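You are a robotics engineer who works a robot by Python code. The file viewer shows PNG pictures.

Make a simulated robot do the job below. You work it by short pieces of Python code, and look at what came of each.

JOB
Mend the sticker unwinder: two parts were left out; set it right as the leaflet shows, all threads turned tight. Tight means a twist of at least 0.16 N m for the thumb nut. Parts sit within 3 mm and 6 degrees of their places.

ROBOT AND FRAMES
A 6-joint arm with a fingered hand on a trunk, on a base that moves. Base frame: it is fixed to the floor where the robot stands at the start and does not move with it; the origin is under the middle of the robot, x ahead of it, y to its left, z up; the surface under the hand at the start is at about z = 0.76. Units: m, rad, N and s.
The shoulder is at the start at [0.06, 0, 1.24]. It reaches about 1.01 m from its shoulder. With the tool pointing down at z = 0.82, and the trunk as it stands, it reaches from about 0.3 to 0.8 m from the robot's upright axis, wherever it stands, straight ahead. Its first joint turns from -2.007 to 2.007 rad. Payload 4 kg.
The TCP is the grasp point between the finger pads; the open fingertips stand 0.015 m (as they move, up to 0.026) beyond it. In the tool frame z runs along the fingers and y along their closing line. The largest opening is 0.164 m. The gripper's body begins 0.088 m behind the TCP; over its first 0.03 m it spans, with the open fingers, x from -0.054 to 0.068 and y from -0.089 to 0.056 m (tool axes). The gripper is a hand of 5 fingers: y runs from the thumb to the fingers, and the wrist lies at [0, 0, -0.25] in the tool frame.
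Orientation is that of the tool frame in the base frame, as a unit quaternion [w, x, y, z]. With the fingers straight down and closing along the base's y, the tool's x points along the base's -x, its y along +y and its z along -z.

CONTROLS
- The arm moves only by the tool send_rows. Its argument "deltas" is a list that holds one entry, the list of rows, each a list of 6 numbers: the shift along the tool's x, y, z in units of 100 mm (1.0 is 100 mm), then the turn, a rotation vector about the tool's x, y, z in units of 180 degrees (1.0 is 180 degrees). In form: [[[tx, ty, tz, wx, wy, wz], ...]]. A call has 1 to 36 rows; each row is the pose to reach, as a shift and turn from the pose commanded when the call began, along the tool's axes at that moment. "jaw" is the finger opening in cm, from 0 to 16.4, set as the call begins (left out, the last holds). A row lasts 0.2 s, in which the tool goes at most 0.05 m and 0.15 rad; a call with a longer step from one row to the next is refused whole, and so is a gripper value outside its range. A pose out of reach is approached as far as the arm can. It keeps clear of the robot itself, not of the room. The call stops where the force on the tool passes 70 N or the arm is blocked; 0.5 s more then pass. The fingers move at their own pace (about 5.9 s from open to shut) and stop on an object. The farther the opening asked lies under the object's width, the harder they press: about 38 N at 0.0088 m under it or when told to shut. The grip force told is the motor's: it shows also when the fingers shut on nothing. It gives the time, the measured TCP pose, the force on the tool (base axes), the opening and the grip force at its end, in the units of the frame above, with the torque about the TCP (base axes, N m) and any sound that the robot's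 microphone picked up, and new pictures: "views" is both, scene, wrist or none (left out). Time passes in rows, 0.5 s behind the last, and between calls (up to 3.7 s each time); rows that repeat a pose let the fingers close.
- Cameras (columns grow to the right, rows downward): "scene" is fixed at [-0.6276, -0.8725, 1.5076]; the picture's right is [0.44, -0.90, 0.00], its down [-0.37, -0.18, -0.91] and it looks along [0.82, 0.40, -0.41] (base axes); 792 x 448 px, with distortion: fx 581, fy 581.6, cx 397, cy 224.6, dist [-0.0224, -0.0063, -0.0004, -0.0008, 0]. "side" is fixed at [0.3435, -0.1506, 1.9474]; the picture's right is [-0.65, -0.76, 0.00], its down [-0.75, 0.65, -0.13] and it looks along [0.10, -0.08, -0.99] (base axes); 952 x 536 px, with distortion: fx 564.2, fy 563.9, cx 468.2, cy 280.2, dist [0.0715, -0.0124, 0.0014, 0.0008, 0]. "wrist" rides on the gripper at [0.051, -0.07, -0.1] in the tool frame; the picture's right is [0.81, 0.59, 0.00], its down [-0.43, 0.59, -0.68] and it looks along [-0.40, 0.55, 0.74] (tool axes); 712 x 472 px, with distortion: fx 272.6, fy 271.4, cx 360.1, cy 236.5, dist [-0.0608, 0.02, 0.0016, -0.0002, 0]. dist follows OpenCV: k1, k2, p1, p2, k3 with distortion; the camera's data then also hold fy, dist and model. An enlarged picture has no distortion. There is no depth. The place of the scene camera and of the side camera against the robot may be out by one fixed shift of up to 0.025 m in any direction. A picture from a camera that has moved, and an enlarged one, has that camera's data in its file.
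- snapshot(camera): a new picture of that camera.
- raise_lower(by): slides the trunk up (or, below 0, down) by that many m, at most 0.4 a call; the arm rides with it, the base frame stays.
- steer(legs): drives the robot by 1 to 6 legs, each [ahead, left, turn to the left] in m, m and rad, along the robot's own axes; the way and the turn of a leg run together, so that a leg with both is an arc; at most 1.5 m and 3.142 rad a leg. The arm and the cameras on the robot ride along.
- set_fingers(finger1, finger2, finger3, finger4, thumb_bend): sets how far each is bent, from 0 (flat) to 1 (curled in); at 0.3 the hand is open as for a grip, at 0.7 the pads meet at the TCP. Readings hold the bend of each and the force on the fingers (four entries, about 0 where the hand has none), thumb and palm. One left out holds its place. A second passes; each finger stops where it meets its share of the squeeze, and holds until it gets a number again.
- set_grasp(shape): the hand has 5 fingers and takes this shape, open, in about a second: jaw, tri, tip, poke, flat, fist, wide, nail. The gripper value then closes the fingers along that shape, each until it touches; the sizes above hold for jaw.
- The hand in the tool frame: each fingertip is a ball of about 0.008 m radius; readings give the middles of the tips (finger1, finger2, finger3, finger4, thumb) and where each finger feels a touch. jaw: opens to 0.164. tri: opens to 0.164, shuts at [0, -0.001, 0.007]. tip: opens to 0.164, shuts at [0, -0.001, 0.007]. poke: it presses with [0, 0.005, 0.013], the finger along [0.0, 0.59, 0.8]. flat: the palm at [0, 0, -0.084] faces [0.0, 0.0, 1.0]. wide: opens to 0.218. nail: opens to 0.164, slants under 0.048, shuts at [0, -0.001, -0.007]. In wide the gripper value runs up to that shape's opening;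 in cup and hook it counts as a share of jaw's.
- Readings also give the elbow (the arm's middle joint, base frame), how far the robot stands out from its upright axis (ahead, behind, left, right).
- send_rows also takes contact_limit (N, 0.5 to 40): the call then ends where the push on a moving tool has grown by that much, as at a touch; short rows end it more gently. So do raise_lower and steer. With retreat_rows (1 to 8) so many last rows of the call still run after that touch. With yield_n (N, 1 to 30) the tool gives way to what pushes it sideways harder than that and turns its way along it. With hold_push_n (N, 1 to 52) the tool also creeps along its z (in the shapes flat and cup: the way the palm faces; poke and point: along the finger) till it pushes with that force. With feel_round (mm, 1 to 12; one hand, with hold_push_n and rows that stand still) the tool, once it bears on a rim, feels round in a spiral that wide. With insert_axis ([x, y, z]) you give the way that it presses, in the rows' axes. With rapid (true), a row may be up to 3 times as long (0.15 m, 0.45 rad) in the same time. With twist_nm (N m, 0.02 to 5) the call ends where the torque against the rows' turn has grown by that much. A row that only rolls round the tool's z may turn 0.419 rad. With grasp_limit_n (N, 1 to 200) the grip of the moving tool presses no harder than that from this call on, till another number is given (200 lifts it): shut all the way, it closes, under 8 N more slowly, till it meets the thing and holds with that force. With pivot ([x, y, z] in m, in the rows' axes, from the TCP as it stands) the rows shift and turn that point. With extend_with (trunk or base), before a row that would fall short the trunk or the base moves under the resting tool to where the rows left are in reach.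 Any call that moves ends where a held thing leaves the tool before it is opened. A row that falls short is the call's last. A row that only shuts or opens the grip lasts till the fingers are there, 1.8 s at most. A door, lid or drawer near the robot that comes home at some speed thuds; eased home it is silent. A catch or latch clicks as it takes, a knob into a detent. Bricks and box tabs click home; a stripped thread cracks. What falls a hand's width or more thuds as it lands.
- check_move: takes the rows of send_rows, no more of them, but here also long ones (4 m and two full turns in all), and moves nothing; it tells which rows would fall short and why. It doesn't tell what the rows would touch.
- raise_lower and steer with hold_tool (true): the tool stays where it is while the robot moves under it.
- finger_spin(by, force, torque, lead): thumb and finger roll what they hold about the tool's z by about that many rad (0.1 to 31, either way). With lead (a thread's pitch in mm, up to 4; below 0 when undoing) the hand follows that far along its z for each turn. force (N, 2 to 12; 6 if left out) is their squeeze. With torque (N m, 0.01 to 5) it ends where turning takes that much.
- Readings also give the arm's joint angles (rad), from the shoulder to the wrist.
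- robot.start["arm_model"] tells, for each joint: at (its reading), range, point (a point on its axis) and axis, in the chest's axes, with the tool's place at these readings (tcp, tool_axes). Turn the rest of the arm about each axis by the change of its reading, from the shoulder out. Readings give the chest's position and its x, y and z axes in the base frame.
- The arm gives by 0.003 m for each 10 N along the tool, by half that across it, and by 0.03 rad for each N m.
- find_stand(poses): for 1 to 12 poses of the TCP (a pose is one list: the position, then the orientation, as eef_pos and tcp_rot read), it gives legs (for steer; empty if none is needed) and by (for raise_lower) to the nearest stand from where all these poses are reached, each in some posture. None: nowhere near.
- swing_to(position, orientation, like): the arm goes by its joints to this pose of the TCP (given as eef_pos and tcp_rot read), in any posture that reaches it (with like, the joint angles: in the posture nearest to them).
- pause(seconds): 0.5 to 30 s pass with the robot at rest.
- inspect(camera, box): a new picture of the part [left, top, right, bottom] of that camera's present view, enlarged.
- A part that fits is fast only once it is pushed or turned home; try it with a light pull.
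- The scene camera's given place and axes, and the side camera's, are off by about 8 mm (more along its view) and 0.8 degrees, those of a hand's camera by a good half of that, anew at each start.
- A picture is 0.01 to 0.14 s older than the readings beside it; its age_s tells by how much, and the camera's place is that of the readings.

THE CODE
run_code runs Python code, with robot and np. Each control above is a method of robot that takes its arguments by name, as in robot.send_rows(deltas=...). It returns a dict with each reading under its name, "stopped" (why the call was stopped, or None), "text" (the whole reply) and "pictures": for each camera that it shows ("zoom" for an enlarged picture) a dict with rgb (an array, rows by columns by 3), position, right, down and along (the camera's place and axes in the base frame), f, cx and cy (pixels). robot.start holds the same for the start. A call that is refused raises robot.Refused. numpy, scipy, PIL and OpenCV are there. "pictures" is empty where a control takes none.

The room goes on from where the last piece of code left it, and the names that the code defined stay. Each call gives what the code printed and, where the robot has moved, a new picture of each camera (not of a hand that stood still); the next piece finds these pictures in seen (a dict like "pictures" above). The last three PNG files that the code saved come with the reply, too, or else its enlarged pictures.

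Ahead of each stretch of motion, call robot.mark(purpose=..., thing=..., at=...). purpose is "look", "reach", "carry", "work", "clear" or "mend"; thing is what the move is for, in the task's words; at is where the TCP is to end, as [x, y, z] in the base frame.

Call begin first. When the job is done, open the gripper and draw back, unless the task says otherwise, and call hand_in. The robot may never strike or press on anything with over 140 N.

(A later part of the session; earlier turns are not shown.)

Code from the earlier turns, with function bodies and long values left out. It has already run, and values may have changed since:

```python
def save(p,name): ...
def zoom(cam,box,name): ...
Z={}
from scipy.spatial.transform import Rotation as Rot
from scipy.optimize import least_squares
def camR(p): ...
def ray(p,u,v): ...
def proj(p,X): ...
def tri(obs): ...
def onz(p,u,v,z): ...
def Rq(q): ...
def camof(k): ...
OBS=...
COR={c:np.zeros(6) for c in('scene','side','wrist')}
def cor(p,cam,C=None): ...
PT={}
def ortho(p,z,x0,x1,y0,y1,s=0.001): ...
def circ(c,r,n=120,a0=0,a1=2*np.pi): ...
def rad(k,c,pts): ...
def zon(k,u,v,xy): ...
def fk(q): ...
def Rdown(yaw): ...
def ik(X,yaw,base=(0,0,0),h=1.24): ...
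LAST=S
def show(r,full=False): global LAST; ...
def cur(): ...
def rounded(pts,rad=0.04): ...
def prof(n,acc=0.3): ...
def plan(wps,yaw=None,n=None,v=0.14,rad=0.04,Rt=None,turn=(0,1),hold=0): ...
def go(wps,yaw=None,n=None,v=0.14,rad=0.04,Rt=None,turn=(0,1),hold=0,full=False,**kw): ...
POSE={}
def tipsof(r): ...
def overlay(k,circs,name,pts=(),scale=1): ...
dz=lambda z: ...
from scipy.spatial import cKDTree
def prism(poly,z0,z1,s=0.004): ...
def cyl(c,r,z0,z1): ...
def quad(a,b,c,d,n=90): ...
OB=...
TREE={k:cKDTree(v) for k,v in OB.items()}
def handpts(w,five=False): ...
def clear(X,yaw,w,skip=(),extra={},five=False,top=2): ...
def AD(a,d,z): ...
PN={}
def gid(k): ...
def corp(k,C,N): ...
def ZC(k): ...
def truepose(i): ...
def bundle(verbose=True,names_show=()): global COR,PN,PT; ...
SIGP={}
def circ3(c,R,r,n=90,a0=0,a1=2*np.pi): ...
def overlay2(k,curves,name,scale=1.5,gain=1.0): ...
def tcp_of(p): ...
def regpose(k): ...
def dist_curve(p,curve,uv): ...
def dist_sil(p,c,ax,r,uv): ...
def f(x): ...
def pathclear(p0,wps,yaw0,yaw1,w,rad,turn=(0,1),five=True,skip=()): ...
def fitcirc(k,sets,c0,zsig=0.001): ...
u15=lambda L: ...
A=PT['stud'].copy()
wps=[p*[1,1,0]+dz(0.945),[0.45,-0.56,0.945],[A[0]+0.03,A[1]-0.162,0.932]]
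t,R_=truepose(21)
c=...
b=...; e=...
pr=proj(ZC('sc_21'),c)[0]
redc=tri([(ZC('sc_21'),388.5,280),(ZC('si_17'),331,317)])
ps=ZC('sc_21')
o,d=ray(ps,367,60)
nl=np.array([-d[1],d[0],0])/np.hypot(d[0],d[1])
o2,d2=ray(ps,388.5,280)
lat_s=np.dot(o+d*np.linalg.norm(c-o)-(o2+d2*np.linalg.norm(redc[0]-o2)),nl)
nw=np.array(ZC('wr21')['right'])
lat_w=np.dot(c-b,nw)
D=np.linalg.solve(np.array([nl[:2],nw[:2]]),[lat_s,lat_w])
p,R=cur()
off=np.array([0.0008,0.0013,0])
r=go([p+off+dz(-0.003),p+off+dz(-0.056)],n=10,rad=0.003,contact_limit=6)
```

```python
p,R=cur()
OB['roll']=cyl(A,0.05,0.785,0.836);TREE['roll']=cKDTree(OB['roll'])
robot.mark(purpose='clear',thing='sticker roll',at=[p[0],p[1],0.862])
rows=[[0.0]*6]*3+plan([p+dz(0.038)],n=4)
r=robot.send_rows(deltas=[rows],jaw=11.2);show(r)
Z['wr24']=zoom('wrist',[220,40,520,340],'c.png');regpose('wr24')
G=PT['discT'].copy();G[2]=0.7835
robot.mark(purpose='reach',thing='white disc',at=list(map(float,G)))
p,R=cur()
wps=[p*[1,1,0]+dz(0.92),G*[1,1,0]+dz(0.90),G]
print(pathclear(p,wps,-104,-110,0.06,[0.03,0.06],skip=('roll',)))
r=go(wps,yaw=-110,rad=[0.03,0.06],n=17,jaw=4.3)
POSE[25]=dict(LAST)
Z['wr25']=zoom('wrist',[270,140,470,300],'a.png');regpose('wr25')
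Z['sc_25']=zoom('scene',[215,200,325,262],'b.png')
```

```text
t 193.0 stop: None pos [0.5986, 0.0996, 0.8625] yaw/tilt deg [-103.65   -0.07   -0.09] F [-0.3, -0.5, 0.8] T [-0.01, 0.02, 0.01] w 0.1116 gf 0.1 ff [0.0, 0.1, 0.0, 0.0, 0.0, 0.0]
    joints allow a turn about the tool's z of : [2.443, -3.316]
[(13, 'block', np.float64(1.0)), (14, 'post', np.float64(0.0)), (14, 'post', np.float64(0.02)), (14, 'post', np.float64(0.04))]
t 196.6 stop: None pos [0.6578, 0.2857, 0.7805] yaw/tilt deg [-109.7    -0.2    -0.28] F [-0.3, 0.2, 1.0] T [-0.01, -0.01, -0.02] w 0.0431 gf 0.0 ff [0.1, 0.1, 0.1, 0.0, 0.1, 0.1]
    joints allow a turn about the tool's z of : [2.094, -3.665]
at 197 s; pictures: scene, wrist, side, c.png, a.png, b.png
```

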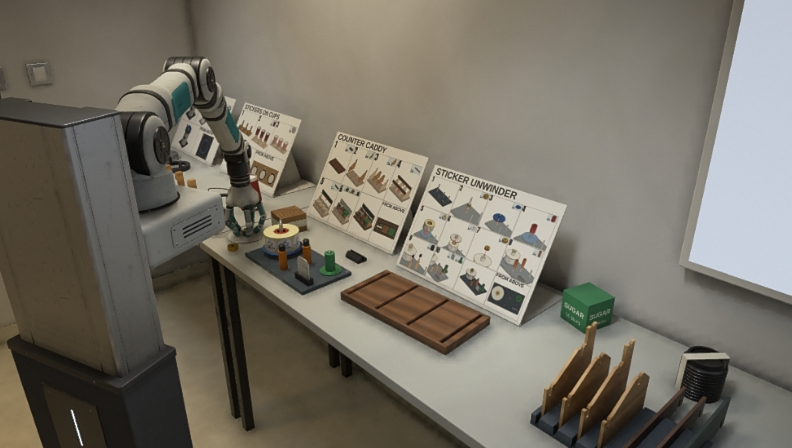

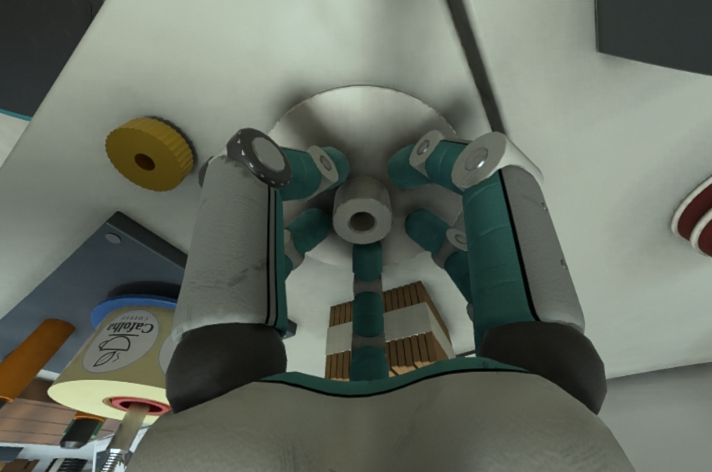

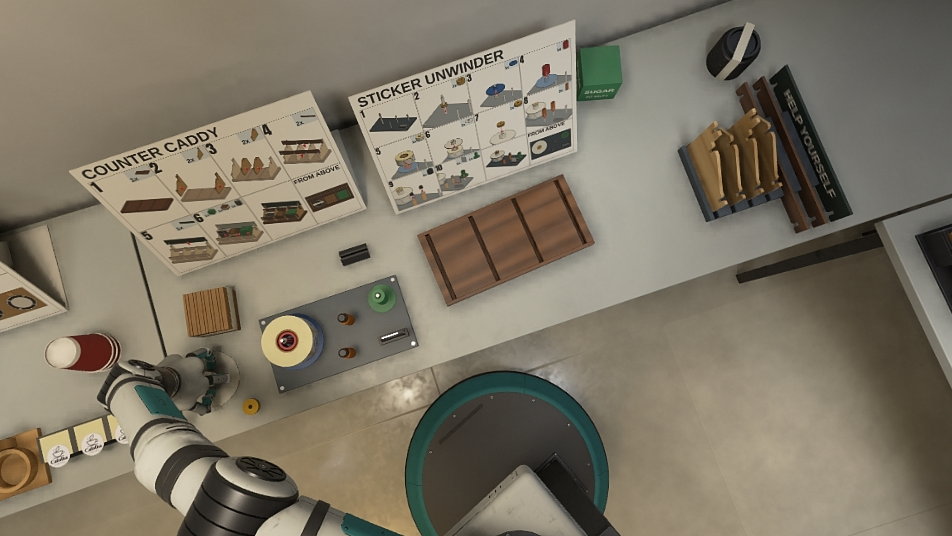

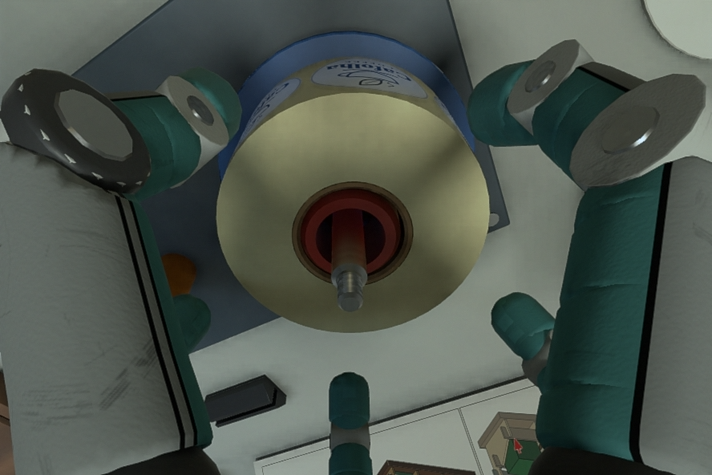

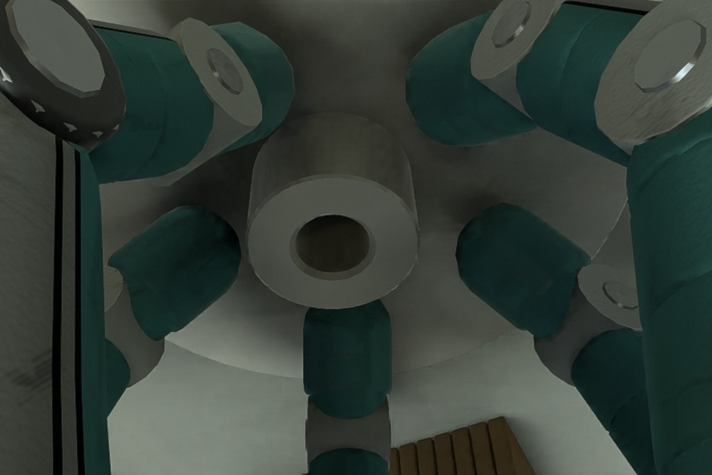

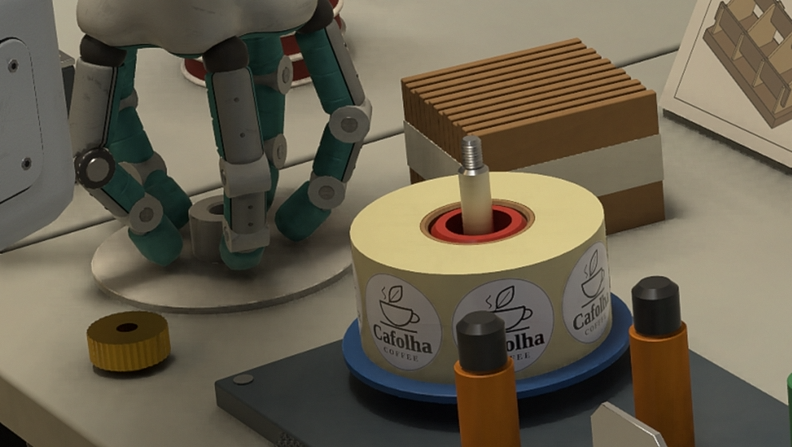

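```python
Z['si_25']=zoom('side',[240,305,345,378],'c.png')
overlay('si_25',[(A*[1,1,0]+dz(0.834),0.05),(A*[1,1,0]+dz(0.834),0.013),(A,0.003)],'c.png')
t,R_=truepose(25)
c,e=fitcirc('wr25',[(0.015,0,[(248,243),(419,243),(333,175),(333,309)]),(0.0074,0,[(290,247),(376,247),(333,215),(333,281)])],PT['discT'],0.0007);print(c,e,c-t)
off=np.clip((c-t)*[1,1,0],-0.004,0.004)
p,R=cur()
r=go([p+off],n=2,hold=3,jaw=0,grasp_limit_n=14)
assert 0.018<r['width']<0.03
p,R=cur()
robot.mark(purpose='carry',thing='white disc',at=[A[0],A[1],0.857])
rel=(A-PT['discT'])*[1,1,0]
r=go([p*[1,1,0]+dz(0.925),(p+rel)*[1,1,0]+dz(0.925),p+rel+dz(0.902-0.7825)],yaw=-110,rad=[0.06,0.023],n=17)
POSE[26]=dict(LAST)
Z['wr26']=zoom('wrist',[220,20,520,300],'a.png');regpose('wr26')
Z['sc_26']=zoom('scene',[252,195,312,248],'b.png')
```

```text
[0.6561 0.2841 0.781 ] [ 1.9  1.6  0.1  1.6  0.2  0.5  0.8 -0.1 -1.8] [-0.0017 -0.0026  0.0011]
t 198.1 stop: None pos [0.6547, 0.2833, 0.7814] yaw/tilt deg [-109.7    -0.13   -0.19] F [0.5, 0.1, -0.2] T [0.01, -0.02, 0.02] w 0.0242 gf 10.5 ff [9.3, 10.2, 9.2, 7.7, 10.3, 0.0]
    mean force : [-0.17, 0.0, 0.48]
    touch : [[0.0145, -0.0052, 0.0056], [0.0081, 0.0127, 0.0071], [-0.0086, 0.0113, 0.0075], [-0.0129, -0.0042, 0.006], [0.002, -0.0151, 0.0078]]
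    joints allow a turn about the tool's z of : [2.094, -3.665]
t 201.9 stop: None pos [0.595, 0.1004, 0.9015] yaw/tilt deg [-109.95    0.16    0.03] F [0.0, 0.0, 0.1] T [0.0, 0.0, 0.0] w 0.0223 gf 13.4 ff [13.8, 14.8, 14.1, 10.3, 14.8, 0.1]
    touch : [[0.0153, -0.0057, 0.0065], [0.0084, 0.0125, 0.0066], [-0.0073, 0.0119, 0.0063], [-0.0124, -0.0029, 0.0052], [0.0007, -0.0142, 0.007]]
    joints allow a turn about the tool's z of : [2.443, -3.491]
at 202 s; pictures: scene, wrist, side, c.png, a.png, b.png
```

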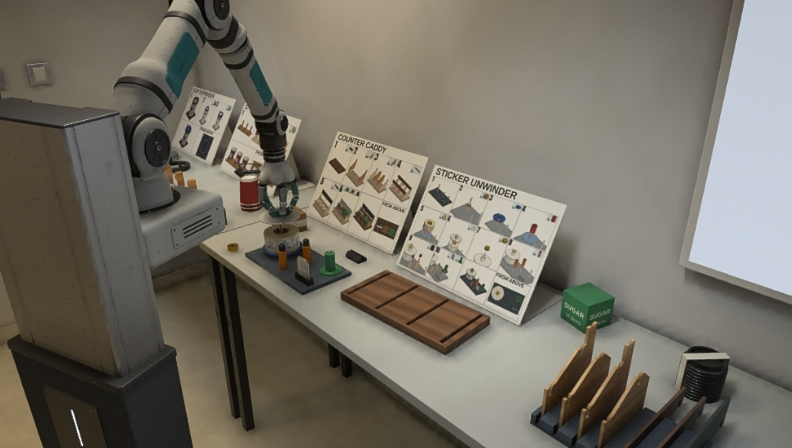

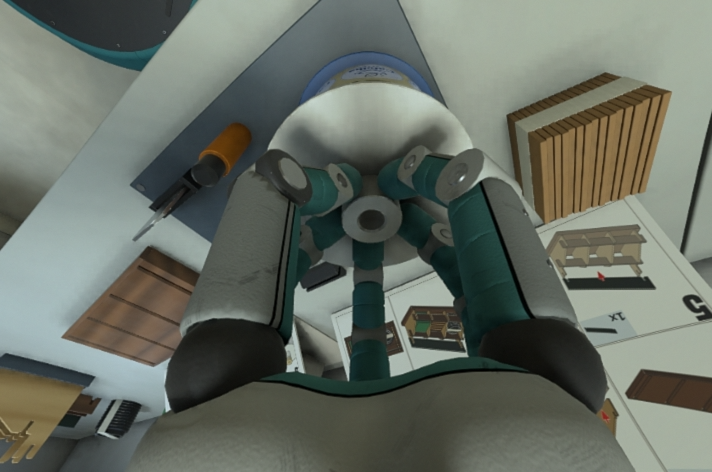

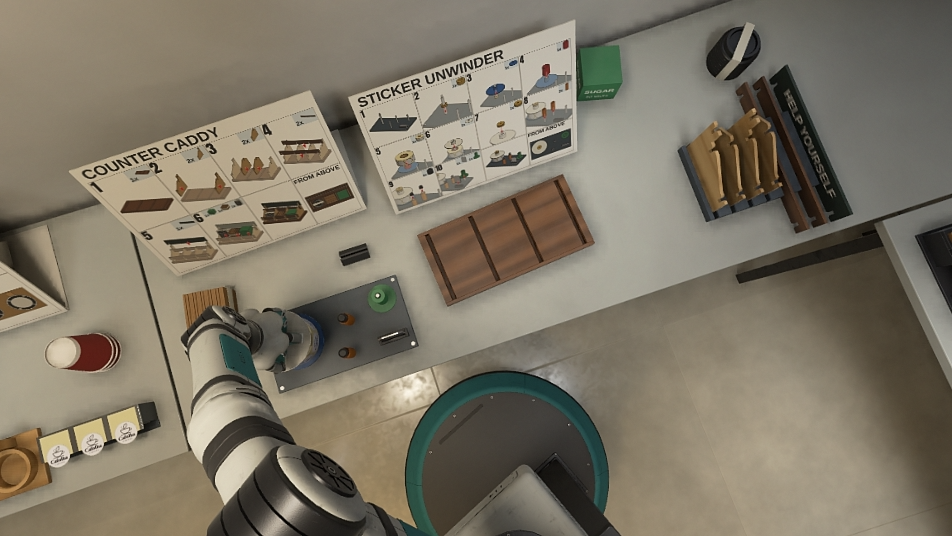

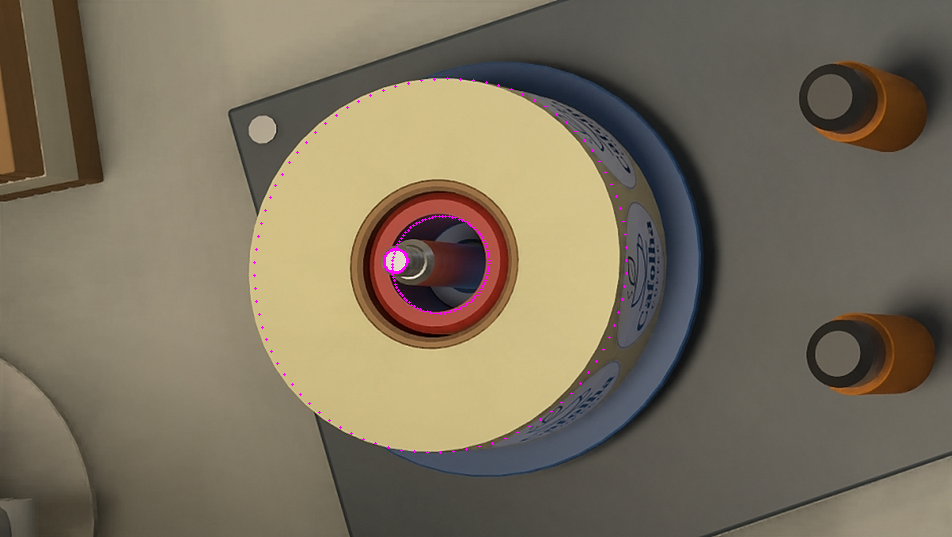

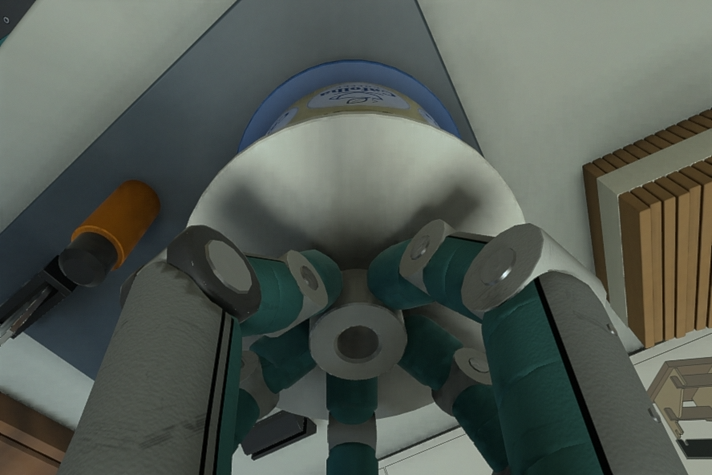

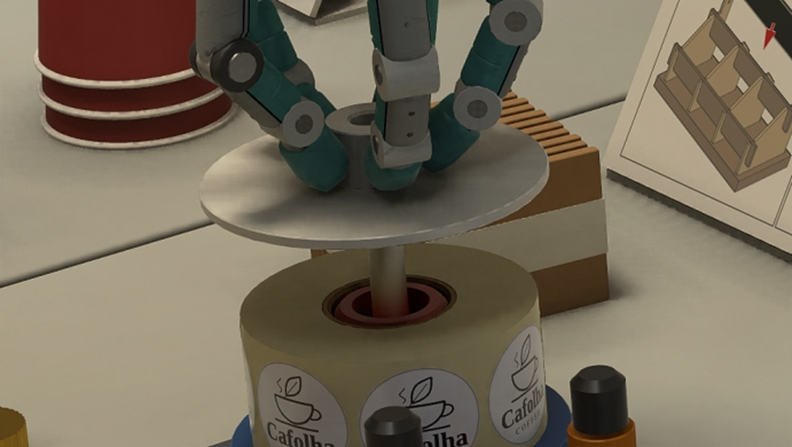

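```python
Z['si_26']=zoom('side',[240,305,345,378],'a.png')
Z['wr26b']=zoom('wrist',[255,40,485,195],'b.png')
Z['wr26c']=zoom('wrist',[270,140,470,300],'c.png')
```

```text
at 202 s; pictures: a.png, b.png, c.png
```

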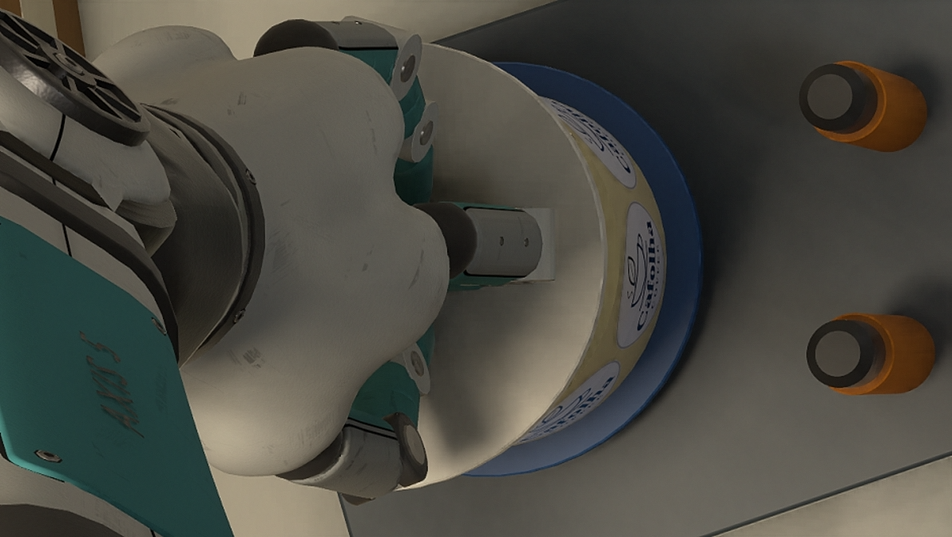

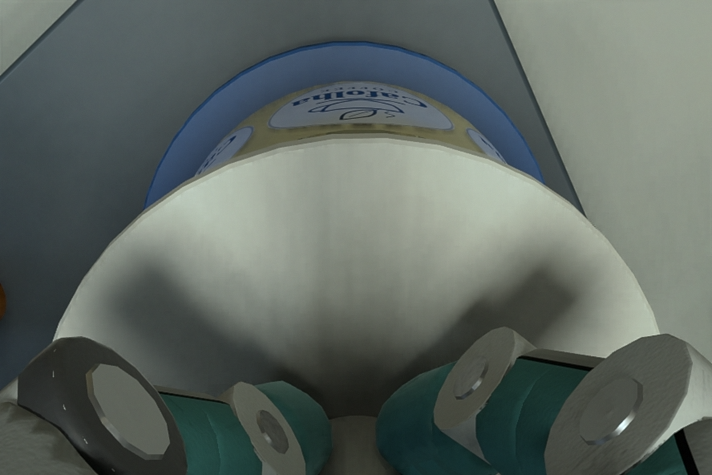

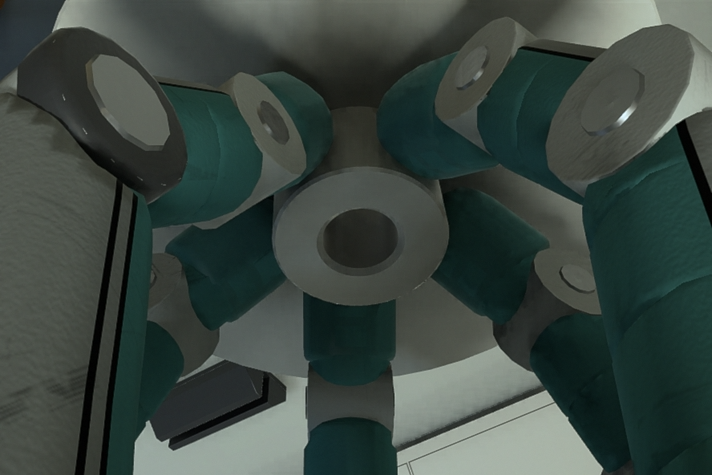

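```python
from scipy.ndimage import map_coordinates,gaussian_filter
def snap(k,curve,uvs,win=4):
    """move hand-picked edge points along the curve's normal to the strongest edge"""
    p=ZC(k);c=proj(p,curve);im=gaussian_filter(p['rgb'].astype(float),(0.7,0.7,0));out=[]
    for q in np.array(uvs,float):
        i=np.argmin(np.linalg.norm(c[:-1]-q,axis=1));t=c[i+1]-c[i-1 if i else -2];t/=np.linalg.norm(t);n=np.array([t[1],-t[0]])
        s=np.arange(-win,win+0.01,0.25);pr=0
        for w in(-2,-1,0,1,2):
            xy=q+s[:,None]*n+w*t;pr=pr+np.stack([map_coordinates(im[...,ch],[xy[:,1],xy[:,0]],order=1,mode='nearest') for ch in range(3)],1)
        g=gaussian_filter(np.linalg.norm(np.gradient(pr,axis=0),axis=1),2);out.append(q+s[np.argmax(g)]*n)
    return np.array(out)
t0_,R0_=tcp_of(Z['wr26'])
RD=0.0575
def discres(x,lab=False):
    c=x[:3];Rr=Rot.from_rotvec([x[3],x[4],0]);ax=Rr.apply([0,0,1]);N={26:x[5:11]};rd=x[11];rh=x[12]
    top=circ3(c,Rr,rd,720);bot=circ3(c-0.003*ax,Rr,rd,720);hub=circ3(c+0.020*ax,Rr,rh,720);bore=circ3(c+0.020*ax,Rr,0.0075,720)
    ps,pi_,pb,pc=ZC('sc_26'),ZC('si_26'),corp('wr26b',COR,N),corp('wr26c',COR,N);r=[]
    r+=dist_curve(ps,top,[(199.5,193),(549,166),(375,239.5),(260,234),(490,215),(260,145),(500,129)])
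    r+=dist_curve(ps,hub,[(325,123),(355,104.5),(355,136)])
    r+=dist_curve(pi_,bot,[(607,255),(430,43),(540,97),(585,165),(583,357),(515,443),(402,489)])
    r+=dist_curve(pb,bot,[(370,138),(196,176),(542,183)])+dist_curve(pb,top,[(55,335),(660,330)])
    r+=dist_curve(pc,top,[(290,374),(450,365)])
    r+=dist_curve(pc,hub,[(273,238),(449,235),(361,167),(361,305)])+dist_curve(pc,bore,[(317,242),(405,241),(361,208),(361,276)])
    r+=dist_curve(pb,circ(PT['bhub']*[1,1,0]+dz(0.7825),rd,720),[(345,41.5),(190,115),(503,111)])
    r+=dist_curve(pb,circ(PT['bhub']*[1,1,0]+dz(0.7855),rd,720),[(145,205),(543,180)])
    return np.r_[np.array(r)/0.0003,x[5:8]/0.002,x[8:11]/0.002,(rd-0.0575)/0.0004,(rh-0.015)/0.0003]
s=least_squares(discres,np.r_[t0_+dz(-0.02),0,0,np.zeros(6),0.0575,0.015],loss='soft_l1');x=s.x
sd=np.sqrt(np.diag(np.linalg.inv(s.jac.T@s.jac)))
print(s.fun.round(1));print('disc top centre',x[:3],'tilt',np.degrees(x[3:5]),'sd',sd[:3],np.degrees(sd[3:5]),'pose noise',x[5:11],x[11:]);print('stud',A,'tcp',t0_+x[5:8])
PN[26]=x[5:11];XD=x.copy()
Rr=Rot.from_rotvec([x[3],x[4],0]);ax=Rr.apply([0,0,1])
cv=[circ3(x[:3],Rr,x[11]),circ3(x[:3]+0.02*ax,Rr,0.015,40)]
overlay2('sc_26',cv,'a.png');overlay2('si_26',cv,'b.png',1.2);overlay2('wr26',cv,'c.png')
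```

```text
[-0.1 -0.4 -0.2 -0.3  0.2  2.3  1.2  0.2 -4.4  1.2 -0.1 -0.9 -0.6  2.   0.5 -0.6 -0.1  1.6 -0.6 -0.7  0.  -1.5  1.9 -1.5 -0.4  0.5 -0.4  0.6 -0.3
  0.5  1.  -0.4  0.3 -0.3 -0.1  1.4  0.5 -1.1  0.5 -0.4 -0.1  0.9  0.   0.5 -0.3]
disc top centre [0.5962 0.102  0.881 ] tilt [-1.4831  1.3451] sd [0.0002 0.0002 0.0003] [0.3445 0.2961] pose noise [-0.0022  0.001  -0.0008 -0.0002  0.0018  0.    ] [0.0577 0.0149]
stud [0.5969 0.101  0.8711] tcp [0.5948 0.1017 0.9006]
at 202 s; pictures: a.png, b.png, c.png
```

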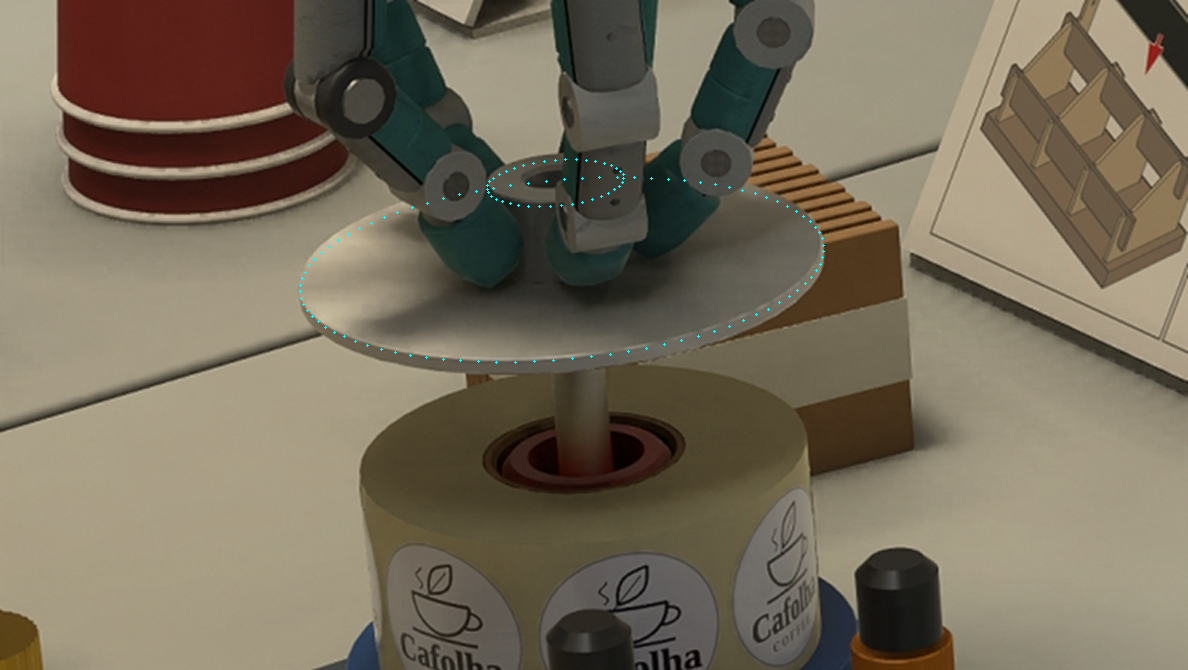

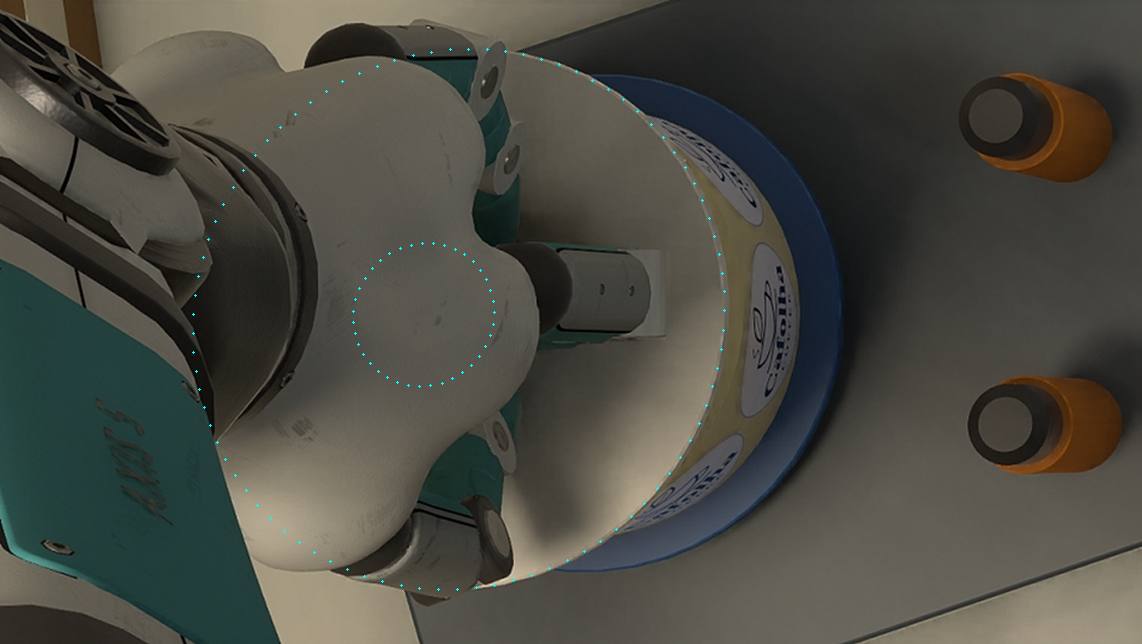

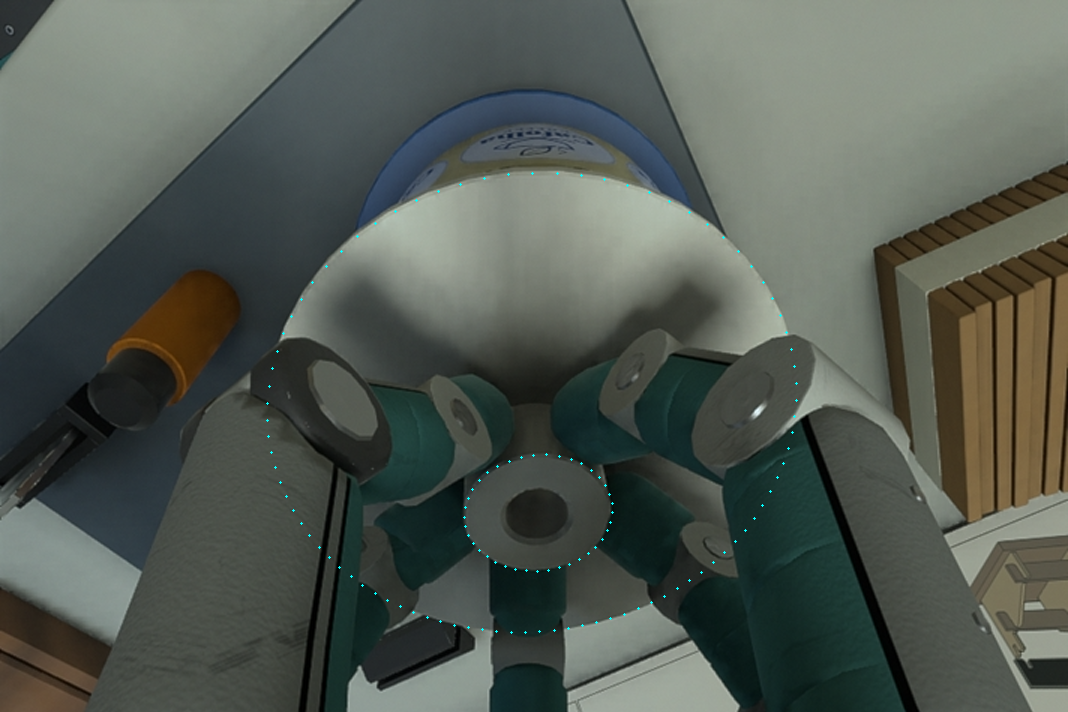

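```python
p,R=cur();c=XD[:3];tt=t0_+XD[5:8]
Rc=Rot.from_rotvec(-0.9*np.r_[XD[3:5],0])
off=(np.r_[A[:2],c[2]]+Rc.apply(tt-c))-tt;print(off)
r=go([p+off+dz(-0.004),p+off+dz(-0.048)],Rt=Rc*R,turn=(0,0.12),n=10,rad=0.003,contact_limit=5)
POSE[27]=dict(LAST)
Z['wr27']=zoom('wrist',[270,140,470,300],'a.png');regpose('wr27')
Z['sc_27']=zoom('scene',[252,205,312,258],'b.png')
```

```text
[ 0.0003 -0.0014 -0.    ]
t 204.8 stop: stopped in row 10: the force on the tool changed by as much as was asked; the commanded pose now lies on the row's line, as far along as the tool got pos [0.596, 0.0979, 0.8578] yaw/tilt deg [-110.35   -1.11    1.61] F [-0.3, 2.2, 0.5] T [0.04, 0.05, -0.01] w 0.0224 gf 14.6 ff [14.8, 14.9, 13.9, 10.6, 15.2, 0.0]
    touch : [[0.0154, -0.0055, 0.0068], [0.0089, 0.0129, 0.0067], [-0.0071, 0.0112, 0.007], [-0.012, -0.0046, 0.0061], [0.0008, -0.0144, 0.0072]]
    joints allow a turn about the tool's z of : [2.443, -3.491]
    stopped in row 10 : the force on the tool changed by as much as was asked; the commanded pose now lies on the row's line, as far along as the tool got
at 205 s; pictures: scene, wrist, side, a.png, b.png
```

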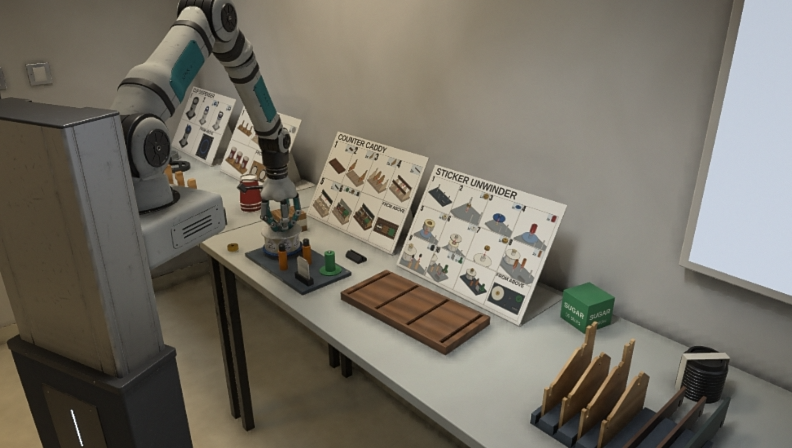

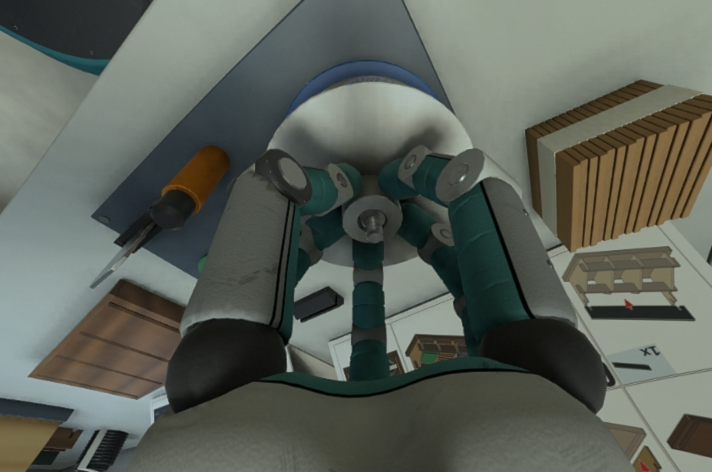

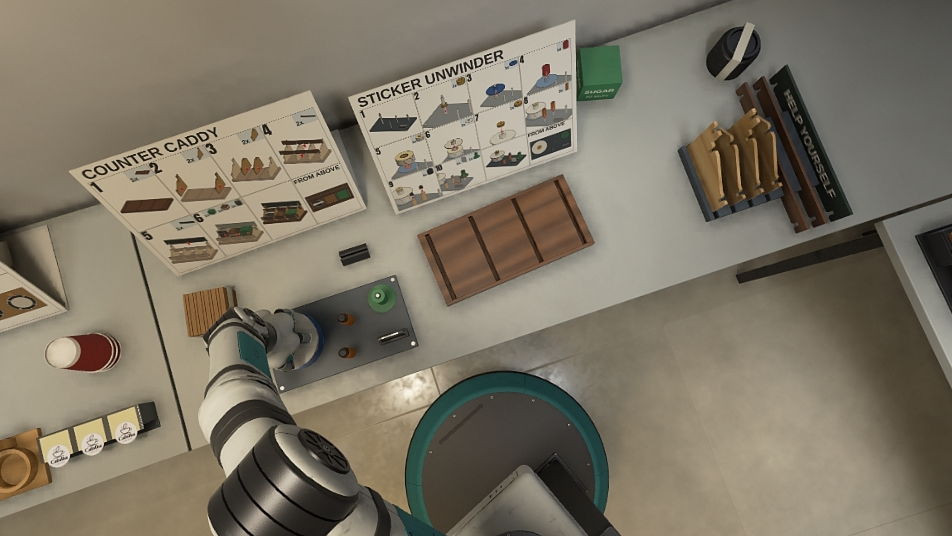

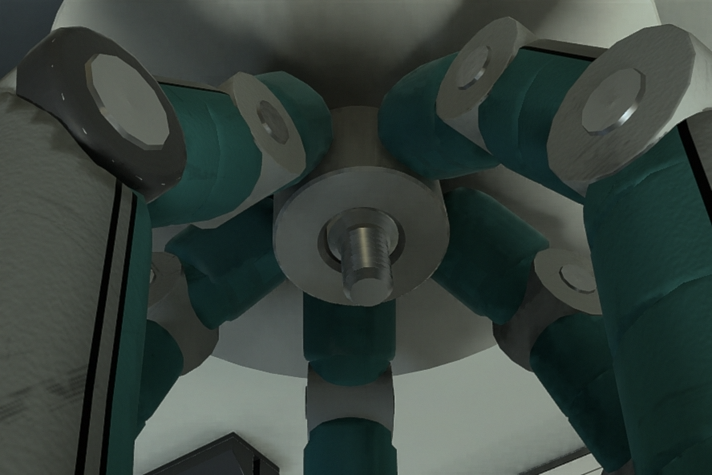

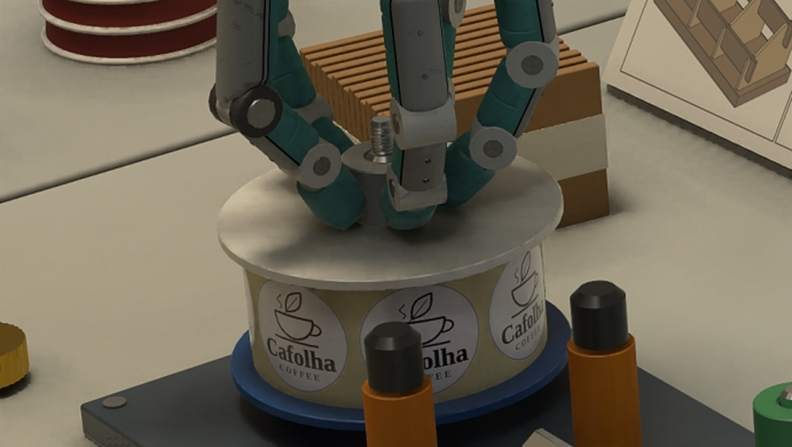

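```python
OB['wdisc']=np.r_[cyl(A,0.0577,0.833,0.838),cyl(A,0.015,0.838,0.858)];TREE['wdisc']=cKDTree(OB['wdisc'])
G=PT['nutT'].copy();G[2]=0.7785
apex=np.array([0.572,0.19,0.915]);YN=-116
wps=[G*[1,1,0]+dz(0.905),G+dz(0.004)]
P,s_=rounded([apex]+wps,0.06)
print([clear(np.array([np.interp(f*s_[-1],s_,P[:,k]) for k in range(3)]),YN,max(0.046,0.164-0.027*0.2*i),top=1)[0] for i,f in enumerate(prof(20))])
p,R=cur()
robot.mark(purpose='clear',thing='white disc',at=list(map(float,apex)))
rows=[[0.0]*6]*2+plan([p*[1,1,0]+dz(0.915),apex],yaw=YN,rad=0.03,turn=(0.25,1))
r=robot.send_rows(deltas=[rows],jaw=8.0);show(r)
Z['sc_28']=zoom('scene',[252,205,312,258],'c.png')
robot.mark(purpose='reach',thing='thumb nut',at=list(map(float,G)))
r=robot.set_grasp(shape='tip');show(r)
r=go(wps,yaw=YN,rad=0.06,n=20,jaw=4.6)
POSE[29]=dict(LAST);print(r['fingertips'])
Z['wr29']=zoom('wrist',[270,140,470,300],'a.png');regpose('wr29')
Z['sc_29']=zoom('scene',[208,222,262,264],'b.png')
```

```text
[(26, 'post'), (26, 'post'), (27, 'post'), (30, 'post'), (36, 'post'), (42, 'post'), (42, 'wdisc'), (37, 'wdisc'), (34, 'wdisc'), (31, 'wdisc'), (31, 'wdisc'), (29, 'wdisc'), (27, 'wdisc'), (26, 'wdisc'), (25, 'wdisc'), (23, 'wdisc'), (22, 'wdisc'), (23, 'plate'), (23, 'plate'), (23, 'plate')]
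t 208.9 stop: None pos [0.5713, 0.1893, 0.9156] yaw/tilt deg [-115.83    0.     -0.  ] F [0.1, -0.4, -0.3] T [0.02, 0.02, 0.0] w 0.0801 gf 0.0 ff [0.0, 0.1, 0.1, 0.1, 0.1, 0.0]
    joints allow a turn about the tool's z of : [2.094, -3.84]
t 209.8 stop: None pos [0.5714, 0.189, 0.9155] yaw/tilt deg [-115.83   -0.04    0.16] F [-0.2, 0.1, -0.5] T [-0.03, 0.0, 0.0] w 0.1589 gf 0.1 ff [0.1, 0.0, 0.0, 0.0, 0.1, 0.0]
t 214.1 stop: None pos [0.5519, 0.2525, 0.78] yaw/tilt deg [-115.83    0.1    -0.06] F [0.4, 0.1, 0.6] T [0.01, -0.01, -0.03] w 0.0445 gf 0.1 ff [0.0, 0.0, 0.0, 0.1, 0.0, 0.0]
    joints allow a turn about the tool's z of : [2.094, -3.84]
[[0.1102, -0.0354, -0.0076], [0.0181, 0.0249, 0.0065], [-0.0181, 0.0243, 0.0069], [-0.1133, -0.0369, -0.0104], [0.0006, -0.0312, 0.0069]]
at 214 s; pictures: scene, wrist, side, c.png, a.png, b.png
```

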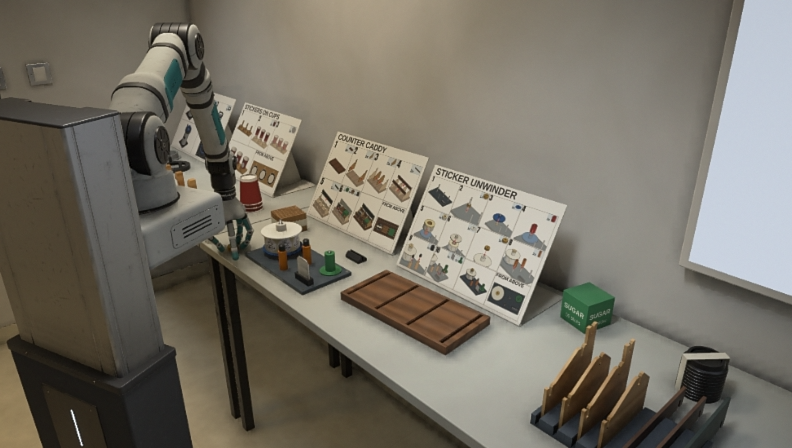

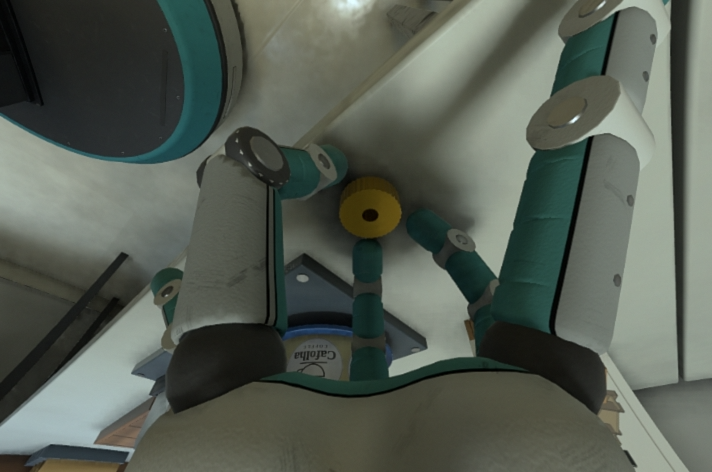

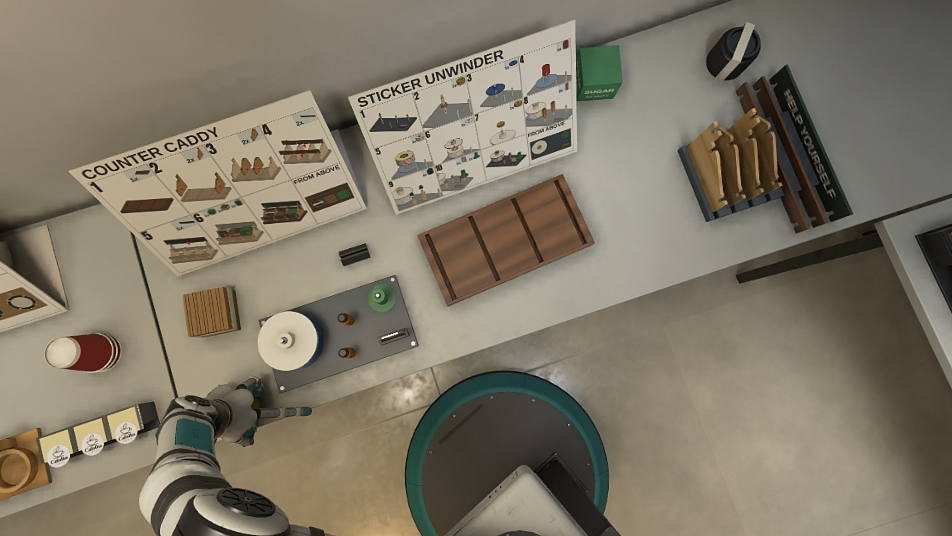

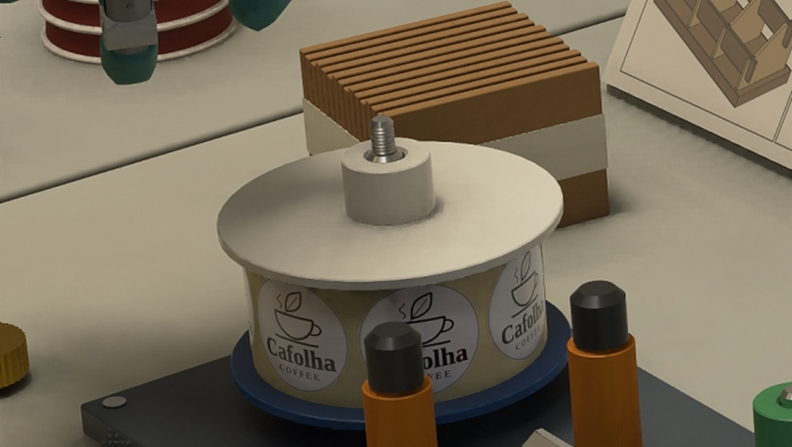

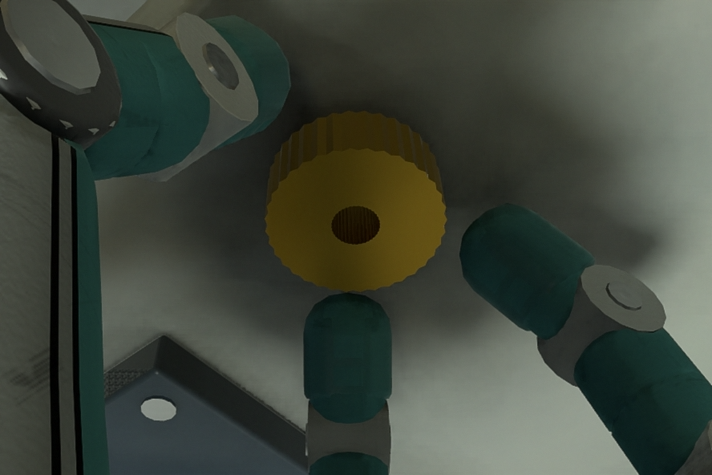

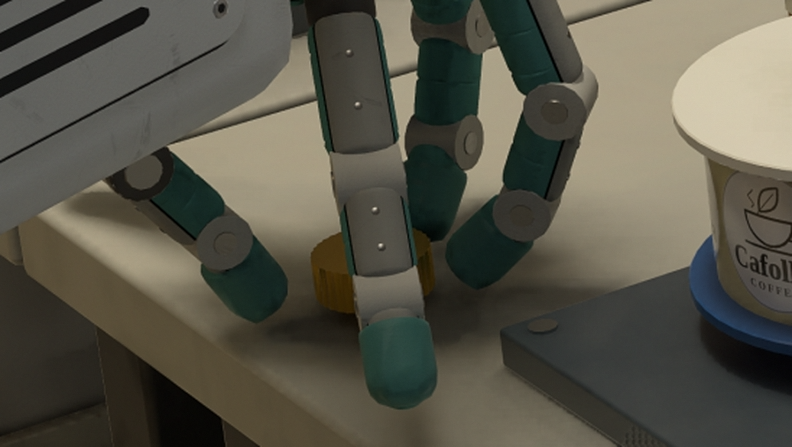

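```python
OBS['nutT']+=[('wr29',355.5,225.7)]
OBS['sNL']+=[('wr29',159,409)]
OBS['stud']+=[('wr27',369,291.5)]
SIGP.update({27:0.0012,29:0.0012})
bundle(False,('stud','nutT'))
def nutintool(k,L,R_,T,B,hole,z0):
    t,Rr=truepose(gid(k))
    c,e=fitcirc(k,[(0.016,0,[L,R_,T,B]),(0.0042,0,hole)],t+dz(z0),0.003)
    return Rr.inv().apply(c-t),e
print('wr2',nutintool('wr2',(253,222),(437,220),(345,147.5),(345,292.5),[(320.5,224),(369,224),(345,205),(345,244)],-0.003))
print('wr4',nutintool('wr4',(257,232),(444,228),(350,158),(350,302),[(325.5,235),(375.5,235),(350,215.5),(350,255)],-0.001))
print('wr5',nutintool('wr5',(260,238),(447,235),(353,163),(353,307),[(328,241),(378,241),(353,222),(353,260.5)],0))
print('wr29',nutintool('wr29',(265,222),(446,220),(355,149),(355,292),[(331.5,225),(380,225),(355,206),(355,244.5)],-0.005))
t,R_=truepose(29);print('tcp',t,'nut in tool',R_.inv().apply(PT['nutT']-t),PT['nutT']-t)
t5,R5=truepose(5);print('tcp5',t5,R5.inv().apply(PT['nutT']-t5))
```

```text
cost 45.2 dof 152 wrist [-0.0036  0.0043 -0.0022  0.004  -0.0006  0.0009] sd [0.0003 0.0005 0.0006 0.002  0.002  0.0019]
stud [0.597  0.1011 0.871 ] [0.0003 0.0003 0.0006]
nutT [0.5554 0.2526 0.7748] [0.0004 0.0004 0.0007]
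wr2 (array([-0.001 ,  0.0001,  0.0045]), array([ 0.1, -0. ,  0.5,  0.1, -0.2, -0.1, -0.5, -0. , -0.5]))
wr4 (array([-0.0004,  0.0008,  0.0019]), array([-0.2, -0.1,  0.5,  0.5, -0.3, -0.4, -0.4, -0.4, -0.3]))
wr5 (array([-0.0005,  0.0017,  0.0013]), array([-0.1, -0.3,  0.3,  0.9, -0.5, -0.2,  0.2, -0.4, -0.4]))
wr29 (array([-0.0002,  0.0023,  0.006 ]), array([ 0. ,  0.2,  0.3,  0.1, -0.2, -0.4, -0.4, -0.2, -0.3]))
tcp [0.5531 0.2543 0.7814] nut in tool [-0.0006  0.0028  0.0067] [ 0.0022 -0.0017 -0.0067]
tcp5 [0.556  0.2522 0.7748] [0.0006 0.0005 0.    ]
at 214 s; pictures: none, as the robot has not moved
```

```python
p,R=cur();off=np.array([0.0016,-0.001,-0.0035])
r=go([p+off],n=2,hold=3,jaw=0,grasp_limit_n=9)
Z['wr30']=zoom('wrist',[270,140,470,300],'c.png');regpose('wr30')
assert 0.025<r['width']<0.033
A=PT['stud'].copy()
p,R=cur();rel=(A-PT['nutT'])*[1,1,0]
robot.mark(purpose='carry',thing='thumb nut',at=[A[0],A[1],0.883])
r=go([p*[1,1,0]+dz(0.915),(p+rel)*[1,1,0]+dz(0.915),p+rel+dz(0.871+0.006-0.7598)],yaw=-110,rad=[0.055,0.02],n=16)
POSE[31]=dict(LAST)
Z['wr31']=zoom('wrist',[270,140,470,300],'a.png');regpose('wr31')
Z['sc_31']=zoom('scene',[262,204,302,238],'b.png')
```

```text
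t 215.6 stop: None pos [0.5567, 0.2518, 0.7763] yaw/tilt deg [-115.83    0.1    -0.06] F [-0.6, -0.5, 1.0] T [0.02, 0.03, 0.03] w 0.0257 gf 9.2 ff [0.0, 5.0, 5.5, 0.1, 8.8, 0.1]
    mean force : [-0.28, -0.36, 0.47]
    touch : [None, [0.0091, 0.0119, 0.0072], [-0.0101, 0.0121, 0.0082], None, [-0.0002, -0.0157, 0.0068]]
    joints allow a turn about the tool's z of : [2.094, -3.84]
t 219.3 stop: None pos [0.5983, 0.1005, 0.8944] yaw/tilt deg [-110.36   -0.23   -0.54] F [0.0, -1.2, -0.7] T [0.02, -0.01, 0.03] w 0.0256 gf 9.4 ff [0.0, 4.9, 4.7, 0.0, 9.0, 0.0]
    touch : [None, [0.0091, 0.0118, 0.0073], [-0.0114, 0.0116, 0.0071], None, [-0.0001, -0.0165, 0.0063]]
    joints allow a turn about the tool's z of : [2.443, -3.491]
at 219 s; pictures: scene, wrist, side, c.png, a.png, b.png
```

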